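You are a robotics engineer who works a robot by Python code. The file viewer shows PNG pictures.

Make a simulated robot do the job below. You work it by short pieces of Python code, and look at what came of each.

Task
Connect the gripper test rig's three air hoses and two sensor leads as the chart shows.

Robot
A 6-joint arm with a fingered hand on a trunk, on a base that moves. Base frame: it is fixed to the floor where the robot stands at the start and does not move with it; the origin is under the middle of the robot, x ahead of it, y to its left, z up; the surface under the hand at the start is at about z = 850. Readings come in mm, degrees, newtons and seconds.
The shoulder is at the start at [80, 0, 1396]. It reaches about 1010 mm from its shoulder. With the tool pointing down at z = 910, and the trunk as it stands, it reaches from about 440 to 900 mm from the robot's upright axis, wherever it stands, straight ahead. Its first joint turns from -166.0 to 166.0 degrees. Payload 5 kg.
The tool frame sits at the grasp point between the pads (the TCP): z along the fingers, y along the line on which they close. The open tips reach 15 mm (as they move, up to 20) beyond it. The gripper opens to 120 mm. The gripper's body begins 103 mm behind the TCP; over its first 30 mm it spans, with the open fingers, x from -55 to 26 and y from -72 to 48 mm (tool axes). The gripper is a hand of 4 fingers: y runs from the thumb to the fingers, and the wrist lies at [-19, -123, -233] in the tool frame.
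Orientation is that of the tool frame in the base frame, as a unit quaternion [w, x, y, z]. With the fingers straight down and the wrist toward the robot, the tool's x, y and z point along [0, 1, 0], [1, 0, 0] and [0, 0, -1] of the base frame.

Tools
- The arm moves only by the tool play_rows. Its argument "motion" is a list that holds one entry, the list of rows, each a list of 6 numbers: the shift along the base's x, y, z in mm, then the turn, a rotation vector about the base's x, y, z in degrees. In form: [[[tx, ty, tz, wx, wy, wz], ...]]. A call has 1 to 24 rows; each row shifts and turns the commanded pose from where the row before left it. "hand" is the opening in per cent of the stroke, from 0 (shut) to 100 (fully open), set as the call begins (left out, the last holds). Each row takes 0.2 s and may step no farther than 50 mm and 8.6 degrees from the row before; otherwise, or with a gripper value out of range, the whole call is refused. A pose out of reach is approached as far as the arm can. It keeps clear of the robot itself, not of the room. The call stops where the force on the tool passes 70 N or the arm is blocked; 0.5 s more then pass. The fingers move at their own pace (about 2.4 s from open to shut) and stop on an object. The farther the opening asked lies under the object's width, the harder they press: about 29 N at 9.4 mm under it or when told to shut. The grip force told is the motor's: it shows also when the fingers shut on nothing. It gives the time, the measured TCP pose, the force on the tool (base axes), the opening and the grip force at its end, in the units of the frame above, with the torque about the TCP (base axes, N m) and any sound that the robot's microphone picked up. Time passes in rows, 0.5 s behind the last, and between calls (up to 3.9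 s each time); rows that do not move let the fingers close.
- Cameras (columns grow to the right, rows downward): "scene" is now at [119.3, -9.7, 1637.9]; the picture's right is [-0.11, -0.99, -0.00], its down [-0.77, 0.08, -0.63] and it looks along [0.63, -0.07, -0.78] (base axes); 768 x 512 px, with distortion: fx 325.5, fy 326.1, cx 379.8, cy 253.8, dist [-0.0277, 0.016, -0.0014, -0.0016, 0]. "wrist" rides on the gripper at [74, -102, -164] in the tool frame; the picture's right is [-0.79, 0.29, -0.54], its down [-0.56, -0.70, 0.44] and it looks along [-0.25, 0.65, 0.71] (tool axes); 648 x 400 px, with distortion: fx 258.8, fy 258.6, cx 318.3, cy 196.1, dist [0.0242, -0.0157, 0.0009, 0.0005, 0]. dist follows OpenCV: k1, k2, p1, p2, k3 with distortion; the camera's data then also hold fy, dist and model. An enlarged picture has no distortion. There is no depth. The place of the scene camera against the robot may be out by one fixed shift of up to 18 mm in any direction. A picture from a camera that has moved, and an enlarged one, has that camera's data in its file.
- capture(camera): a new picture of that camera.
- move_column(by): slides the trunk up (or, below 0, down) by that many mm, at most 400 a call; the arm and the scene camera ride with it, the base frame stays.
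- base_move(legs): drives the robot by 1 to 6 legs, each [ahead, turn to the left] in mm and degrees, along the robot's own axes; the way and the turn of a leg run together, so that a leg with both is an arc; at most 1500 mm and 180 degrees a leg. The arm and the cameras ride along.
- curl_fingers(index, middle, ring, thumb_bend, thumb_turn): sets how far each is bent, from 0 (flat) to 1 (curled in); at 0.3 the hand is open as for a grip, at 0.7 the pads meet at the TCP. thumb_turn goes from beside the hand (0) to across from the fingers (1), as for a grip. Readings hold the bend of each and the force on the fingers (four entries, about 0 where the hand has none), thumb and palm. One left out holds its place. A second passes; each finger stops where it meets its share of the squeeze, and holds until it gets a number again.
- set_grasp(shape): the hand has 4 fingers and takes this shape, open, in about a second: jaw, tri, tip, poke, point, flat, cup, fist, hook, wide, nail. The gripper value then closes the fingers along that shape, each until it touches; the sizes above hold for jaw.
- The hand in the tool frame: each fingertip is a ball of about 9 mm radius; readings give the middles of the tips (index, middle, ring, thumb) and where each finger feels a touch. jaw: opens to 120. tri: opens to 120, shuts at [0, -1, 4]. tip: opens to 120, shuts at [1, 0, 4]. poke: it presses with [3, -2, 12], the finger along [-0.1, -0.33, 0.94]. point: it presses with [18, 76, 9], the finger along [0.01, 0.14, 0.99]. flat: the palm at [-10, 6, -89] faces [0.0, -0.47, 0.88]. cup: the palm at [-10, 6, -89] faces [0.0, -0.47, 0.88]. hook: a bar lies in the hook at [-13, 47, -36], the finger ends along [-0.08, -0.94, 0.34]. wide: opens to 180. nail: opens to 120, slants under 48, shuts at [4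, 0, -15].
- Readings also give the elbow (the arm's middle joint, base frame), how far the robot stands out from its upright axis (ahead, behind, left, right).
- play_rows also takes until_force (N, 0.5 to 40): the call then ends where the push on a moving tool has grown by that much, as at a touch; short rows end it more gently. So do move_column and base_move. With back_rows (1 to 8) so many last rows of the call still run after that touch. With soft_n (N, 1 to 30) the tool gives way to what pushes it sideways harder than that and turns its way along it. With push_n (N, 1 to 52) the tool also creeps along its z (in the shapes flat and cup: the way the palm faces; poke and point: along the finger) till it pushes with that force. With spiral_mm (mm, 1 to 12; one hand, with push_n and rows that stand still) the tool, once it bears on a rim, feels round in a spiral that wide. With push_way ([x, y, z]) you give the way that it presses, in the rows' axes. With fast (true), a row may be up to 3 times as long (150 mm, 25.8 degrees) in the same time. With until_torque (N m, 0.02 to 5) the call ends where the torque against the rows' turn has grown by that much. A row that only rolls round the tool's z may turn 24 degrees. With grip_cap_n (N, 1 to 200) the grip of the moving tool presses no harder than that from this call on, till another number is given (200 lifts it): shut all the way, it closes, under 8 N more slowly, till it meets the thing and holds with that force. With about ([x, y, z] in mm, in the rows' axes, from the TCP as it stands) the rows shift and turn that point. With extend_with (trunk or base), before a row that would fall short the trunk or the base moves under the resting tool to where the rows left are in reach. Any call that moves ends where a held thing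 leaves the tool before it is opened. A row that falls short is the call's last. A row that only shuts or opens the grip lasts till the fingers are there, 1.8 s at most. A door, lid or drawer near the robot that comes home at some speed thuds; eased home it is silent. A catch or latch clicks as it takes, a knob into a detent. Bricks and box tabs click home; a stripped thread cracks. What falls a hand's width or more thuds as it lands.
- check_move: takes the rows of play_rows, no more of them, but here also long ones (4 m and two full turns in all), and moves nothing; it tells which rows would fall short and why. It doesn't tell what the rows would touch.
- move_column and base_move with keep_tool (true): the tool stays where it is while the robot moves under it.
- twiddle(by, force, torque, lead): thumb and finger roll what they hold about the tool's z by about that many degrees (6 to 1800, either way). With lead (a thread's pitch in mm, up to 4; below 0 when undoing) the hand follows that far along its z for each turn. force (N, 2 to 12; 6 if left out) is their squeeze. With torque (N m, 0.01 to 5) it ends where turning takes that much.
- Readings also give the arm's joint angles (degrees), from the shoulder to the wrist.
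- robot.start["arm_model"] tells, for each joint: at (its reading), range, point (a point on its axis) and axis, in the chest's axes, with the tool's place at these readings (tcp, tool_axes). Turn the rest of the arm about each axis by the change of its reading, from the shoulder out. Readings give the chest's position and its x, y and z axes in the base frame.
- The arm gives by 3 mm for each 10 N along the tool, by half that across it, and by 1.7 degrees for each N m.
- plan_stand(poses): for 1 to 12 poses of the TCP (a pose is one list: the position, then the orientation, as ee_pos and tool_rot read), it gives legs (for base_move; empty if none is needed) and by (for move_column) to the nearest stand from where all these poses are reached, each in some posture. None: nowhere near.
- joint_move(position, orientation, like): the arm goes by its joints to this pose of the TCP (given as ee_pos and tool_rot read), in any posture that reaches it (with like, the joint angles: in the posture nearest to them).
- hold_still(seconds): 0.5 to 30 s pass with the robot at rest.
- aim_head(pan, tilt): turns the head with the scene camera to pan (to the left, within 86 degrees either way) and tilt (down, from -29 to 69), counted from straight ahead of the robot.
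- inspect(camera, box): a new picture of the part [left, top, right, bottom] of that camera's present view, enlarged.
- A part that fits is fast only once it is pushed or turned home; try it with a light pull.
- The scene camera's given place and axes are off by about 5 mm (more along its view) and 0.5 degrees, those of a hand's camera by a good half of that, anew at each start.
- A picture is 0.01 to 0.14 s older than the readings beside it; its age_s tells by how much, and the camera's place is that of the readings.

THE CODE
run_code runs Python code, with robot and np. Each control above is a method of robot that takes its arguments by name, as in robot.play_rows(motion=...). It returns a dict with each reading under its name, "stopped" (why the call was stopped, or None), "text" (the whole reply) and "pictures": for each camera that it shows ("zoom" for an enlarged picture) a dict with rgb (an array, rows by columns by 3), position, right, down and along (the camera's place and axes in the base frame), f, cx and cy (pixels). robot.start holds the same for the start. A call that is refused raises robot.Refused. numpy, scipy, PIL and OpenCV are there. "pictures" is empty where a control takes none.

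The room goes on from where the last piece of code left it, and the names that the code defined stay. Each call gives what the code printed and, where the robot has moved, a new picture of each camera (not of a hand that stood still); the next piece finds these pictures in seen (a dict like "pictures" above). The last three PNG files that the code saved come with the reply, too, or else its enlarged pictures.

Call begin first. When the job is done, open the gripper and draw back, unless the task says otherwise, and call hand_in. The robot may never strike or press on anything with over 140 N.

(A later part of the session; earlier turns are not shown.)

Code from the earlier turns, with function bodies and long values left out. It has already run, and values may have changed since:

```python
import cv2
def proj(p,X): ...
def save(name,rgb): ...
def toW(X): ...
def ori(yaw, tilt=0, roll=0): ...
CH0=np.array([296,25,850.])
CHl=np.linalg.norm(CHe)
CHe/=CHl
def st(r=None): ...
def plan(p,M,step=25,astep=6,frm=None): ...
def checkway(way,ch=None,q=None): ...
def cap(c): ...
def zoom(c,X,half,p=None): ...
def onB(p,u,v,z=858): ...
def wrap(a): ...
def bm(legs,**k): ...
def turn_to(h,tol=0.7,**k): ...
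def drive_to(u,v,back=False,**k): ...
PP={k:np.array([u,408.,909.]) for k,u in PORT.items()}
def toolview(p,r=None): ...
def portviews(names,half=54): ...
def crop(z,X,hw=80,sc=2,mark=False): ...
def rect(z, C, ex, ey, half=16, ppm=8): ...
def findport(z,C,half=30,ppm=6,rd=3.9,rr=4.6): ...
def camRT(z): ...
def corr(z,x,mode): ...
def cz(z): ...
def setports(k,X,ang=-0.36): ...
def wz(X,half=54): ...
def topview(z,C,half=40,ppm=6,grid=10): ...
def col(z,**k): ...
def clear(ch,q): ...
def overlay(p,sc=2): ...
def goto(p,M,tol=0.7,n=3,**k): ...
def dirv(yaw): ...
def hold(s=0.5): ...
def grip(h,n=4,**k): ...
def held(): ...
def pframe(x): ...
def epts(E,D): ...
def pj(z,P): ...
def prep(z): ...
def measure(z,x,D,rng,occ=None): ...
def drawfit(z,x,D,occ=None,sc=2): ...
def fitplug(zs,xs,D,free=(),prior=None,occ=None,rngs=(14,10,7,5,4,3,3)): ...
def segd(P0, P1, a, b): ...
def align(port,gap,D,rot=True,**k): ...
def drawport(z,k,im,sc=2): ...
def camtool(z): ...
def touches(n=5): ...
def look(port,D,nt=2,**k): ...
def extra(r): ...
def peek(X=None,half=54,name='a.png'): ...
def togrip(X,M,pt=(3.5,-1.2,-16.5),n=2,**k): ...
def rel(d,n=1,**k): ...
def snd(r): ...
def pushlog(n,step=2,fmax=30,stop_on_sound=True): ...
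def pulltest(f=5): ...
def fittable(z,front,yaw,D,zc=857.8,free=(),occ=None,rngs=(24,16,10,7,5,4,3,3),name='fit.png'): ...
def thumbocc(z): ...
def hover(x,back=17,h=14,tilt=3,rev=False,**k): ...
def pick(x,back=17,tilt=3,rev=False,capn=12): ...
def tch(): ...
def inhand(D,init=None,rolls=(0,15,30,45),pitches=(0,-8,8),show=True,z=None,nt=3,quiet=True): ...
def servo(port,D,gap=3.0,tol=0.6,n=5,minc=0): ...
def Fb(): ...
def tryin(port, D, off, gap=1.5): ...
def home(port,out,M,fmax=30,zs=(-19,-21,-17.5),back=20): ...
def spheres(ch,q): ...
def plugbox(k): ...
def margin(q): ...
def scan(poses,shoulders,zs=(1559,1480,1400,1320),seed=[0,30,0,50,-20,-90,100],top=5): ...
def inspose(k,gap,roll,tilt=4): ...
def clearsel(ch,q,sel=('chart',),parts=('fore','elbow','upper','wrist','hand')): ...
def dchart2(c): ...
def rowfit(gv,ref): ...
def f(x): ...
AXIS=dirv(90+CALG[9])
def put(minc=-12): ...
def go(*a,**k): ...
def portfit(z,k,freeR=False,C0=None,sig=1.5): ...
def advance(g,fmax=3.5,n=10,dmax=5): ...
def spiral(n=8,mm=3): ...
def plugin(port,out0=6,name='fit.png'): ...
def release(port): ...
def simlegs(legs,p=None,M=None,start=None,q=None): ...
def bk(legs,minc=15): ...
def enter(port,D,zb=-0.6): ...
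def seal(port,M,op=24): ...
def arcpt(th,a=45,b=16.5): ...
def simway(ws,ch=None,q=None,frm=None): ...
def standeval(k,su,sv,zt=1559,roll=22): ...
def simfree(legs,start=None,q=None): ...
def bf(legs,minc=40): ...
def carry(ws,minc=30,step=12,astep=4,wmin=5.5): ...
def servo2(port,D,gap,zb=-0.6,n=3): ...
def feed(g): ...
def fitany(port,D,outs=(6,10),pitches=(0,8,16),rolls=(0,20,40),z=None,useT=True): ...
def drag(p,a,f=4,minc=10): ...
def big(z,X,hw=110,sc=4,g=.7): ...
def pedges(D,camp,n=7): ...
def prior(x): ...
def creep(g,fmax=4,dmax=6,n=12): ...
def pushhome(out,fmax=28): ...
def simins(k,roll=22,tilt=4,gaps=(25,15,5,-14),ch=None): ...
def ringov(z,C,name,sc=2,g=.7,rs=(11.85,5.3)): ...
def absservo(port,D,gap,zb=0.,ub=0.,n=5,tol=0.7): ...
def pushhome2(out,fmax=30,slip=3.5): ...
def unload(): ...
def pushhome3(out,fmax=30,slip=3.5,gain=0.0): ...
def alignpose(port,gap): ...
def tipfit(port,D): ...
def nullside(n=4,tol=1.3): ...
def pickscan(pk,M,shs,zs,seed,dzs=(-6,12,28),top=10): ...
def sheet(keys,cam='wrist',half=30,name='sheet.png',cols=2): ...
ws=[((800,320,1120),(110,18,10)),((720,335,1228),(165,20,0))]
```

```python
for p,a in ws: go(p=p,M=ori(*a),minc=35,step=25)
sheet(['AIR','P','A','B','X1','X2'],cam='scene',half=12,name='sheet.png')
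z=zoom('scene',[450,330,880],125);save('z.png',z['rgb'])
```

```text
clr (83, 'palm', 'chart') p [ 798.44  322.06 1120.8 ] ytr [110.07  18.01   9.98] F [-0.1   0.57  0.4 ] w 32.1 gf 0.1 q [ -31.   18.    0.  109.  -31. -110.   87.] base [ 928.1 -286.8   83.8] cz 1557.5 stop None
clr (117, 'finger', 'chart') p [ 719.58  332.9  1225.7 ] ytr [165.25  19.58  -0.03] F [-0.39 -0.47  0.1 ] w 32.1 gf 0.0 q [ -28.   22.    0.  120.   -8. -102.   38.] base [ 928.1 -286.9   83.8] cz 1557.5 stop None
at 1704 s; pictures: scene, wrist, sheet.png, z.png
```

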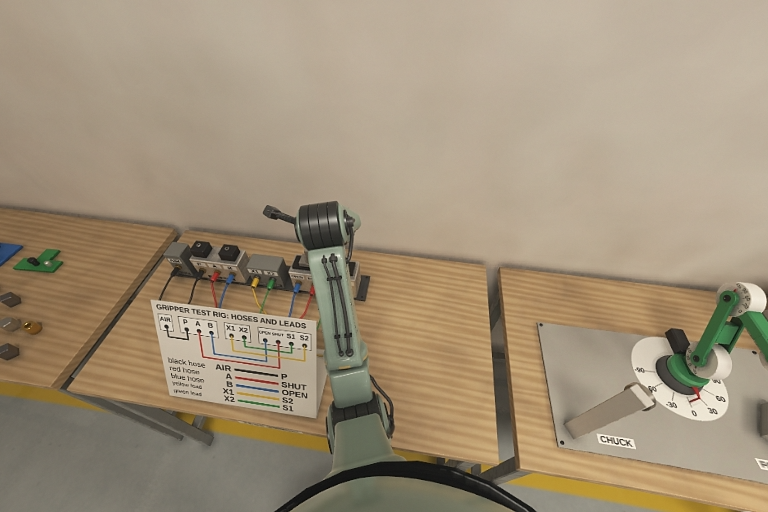

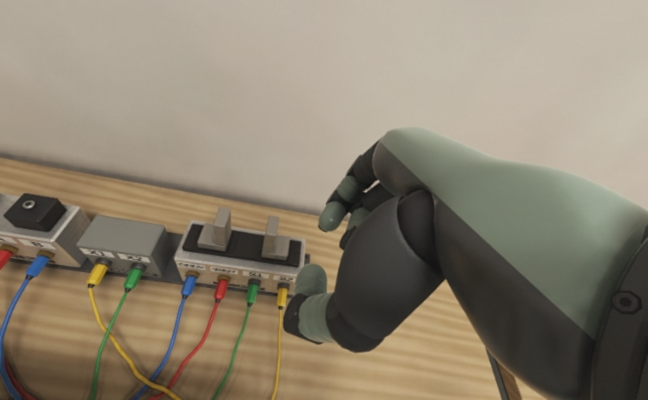

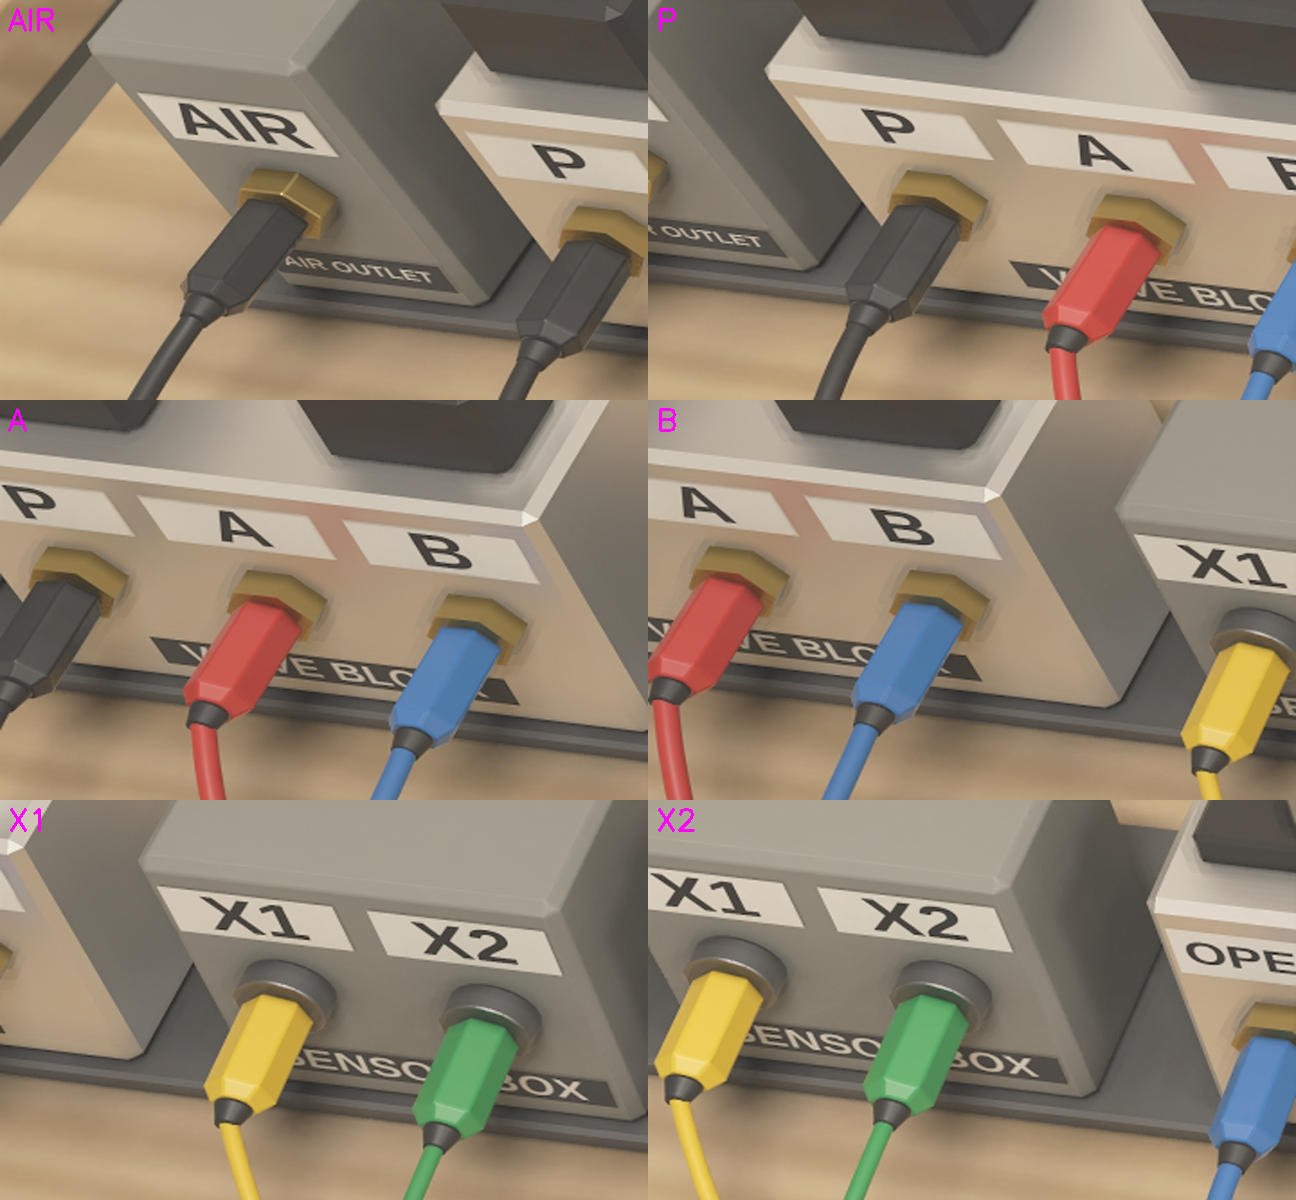

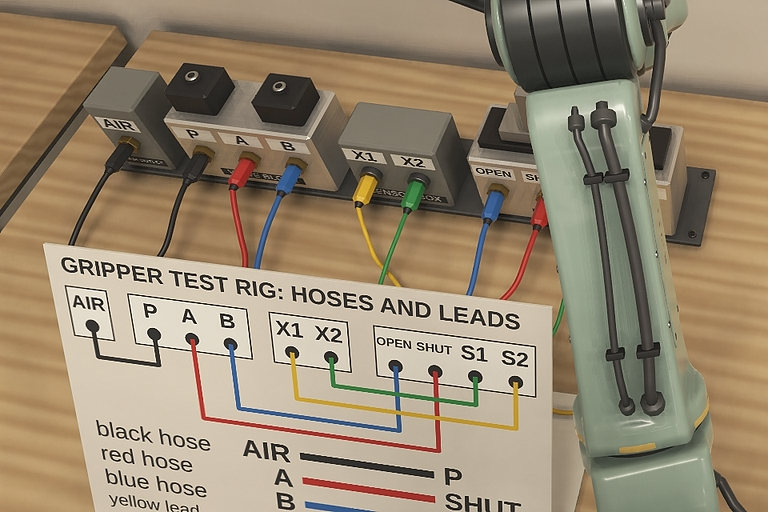

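```python
ws=[((960,250,1200),(120,18,0))]
_=simway(ws)
for p,a in ws: go(p=p,M=ori(*a),minc=50,step=25)
grip(100,10)
z=zoom('scene',[470,250,940],150);im=cv2.resize(z['rgb'],None,fx=1.7,fy=1.7,interpolation=cv2.INTER_CUBIC).copy()
pts=[CH0,CH0+[425,0,0],CH0+CHe*CHl,CH0+CHe*CHl+[425,0,0]]+[PP[k] for k in ['AIR','P','A','B','X1','X2','OPEN','SHUT','S1','S2']]
for X in pts:
    uv=proj(z,toW(np.array(X,float)))[0]*1.7;cv2.circle(im,(int(uv[0]),int(uv[1])),5,(255,0,255),1)
save('z.png',im);st()
```

```text
(960, 250, 1200) (120, 18, 0) (145, 'finger', 'chart') 0.0 2 [ -13.    8.    0.  137.  -29. -111.   54.] hose 622
clr (145, 'finger', 'chart') p [ 963.61  249.23 1199.7 ] ytr [119.95  18.39   0.09] F [ 0.23  0.2  -0.7 ] w 32.0 gf 0.1 q [ -13.    7.    0.  138.  -29. -111.   54.] base [ 928.1 -286.8   83.8] cz 1557.5 stop None
w 114.0 gf 0.1 ff [0.0, 0.0, 0.0, 0.0, 0.0, 0.0] tips [[-0.3, 67.7, 3.5], [-12.0, -3.0, -55.1], [1.0, -68.9, 2.0]] F [ 1.03  0.5  -0.5 ] None
p [ 963.54  249.16 1199.8 ] ytr [120.04  18.38   0.08] F [ 1.03  0.5  -0.5 ] w 114.0 gf 0.1 q [ -13.    8.    0.  138.  -29. -111.   54.] base [ 928.1 -286.8   83.8] cz 1557.5 stop None
at 1715 s; pictures: scene, wrist, z.png
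```

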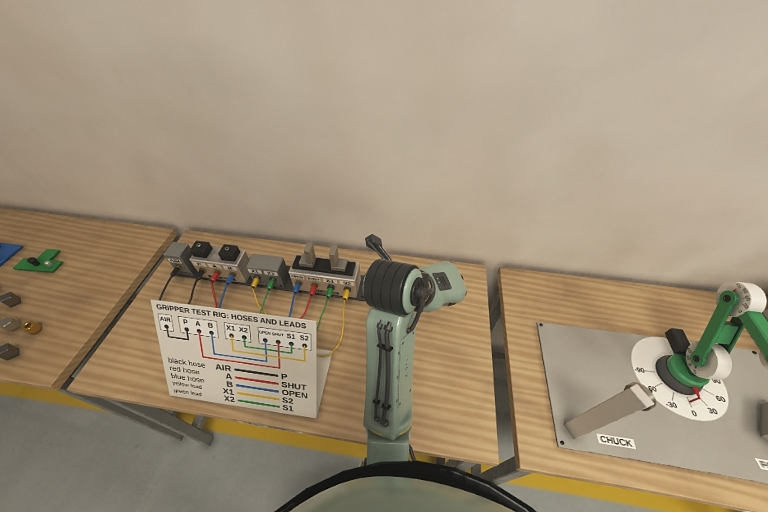

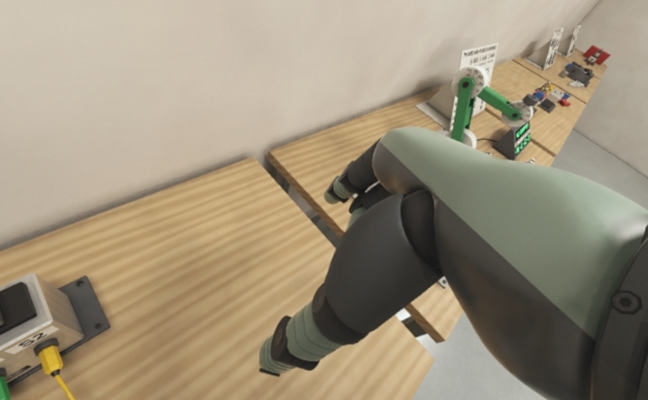

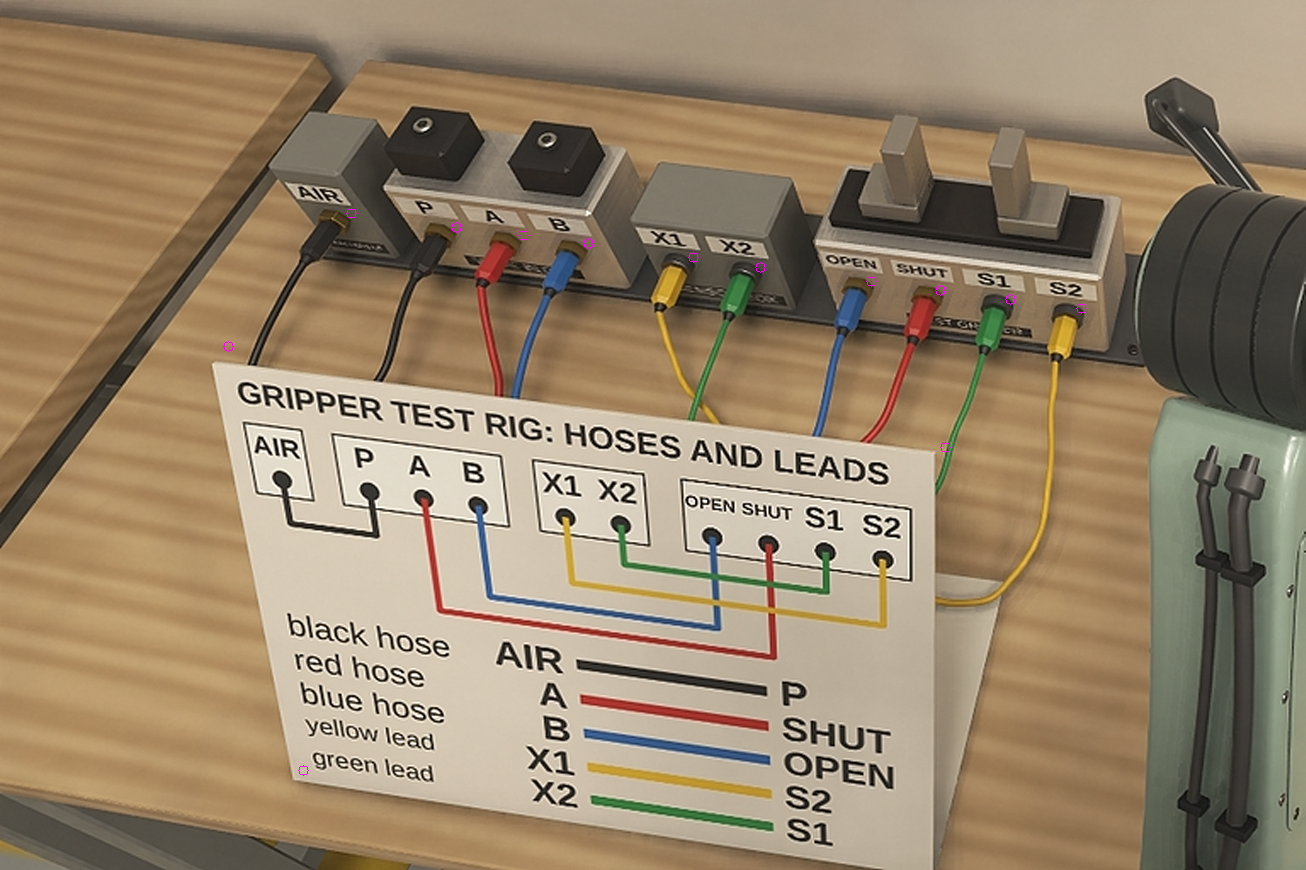

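Request:
hand_in()

```text
Handed in.
```

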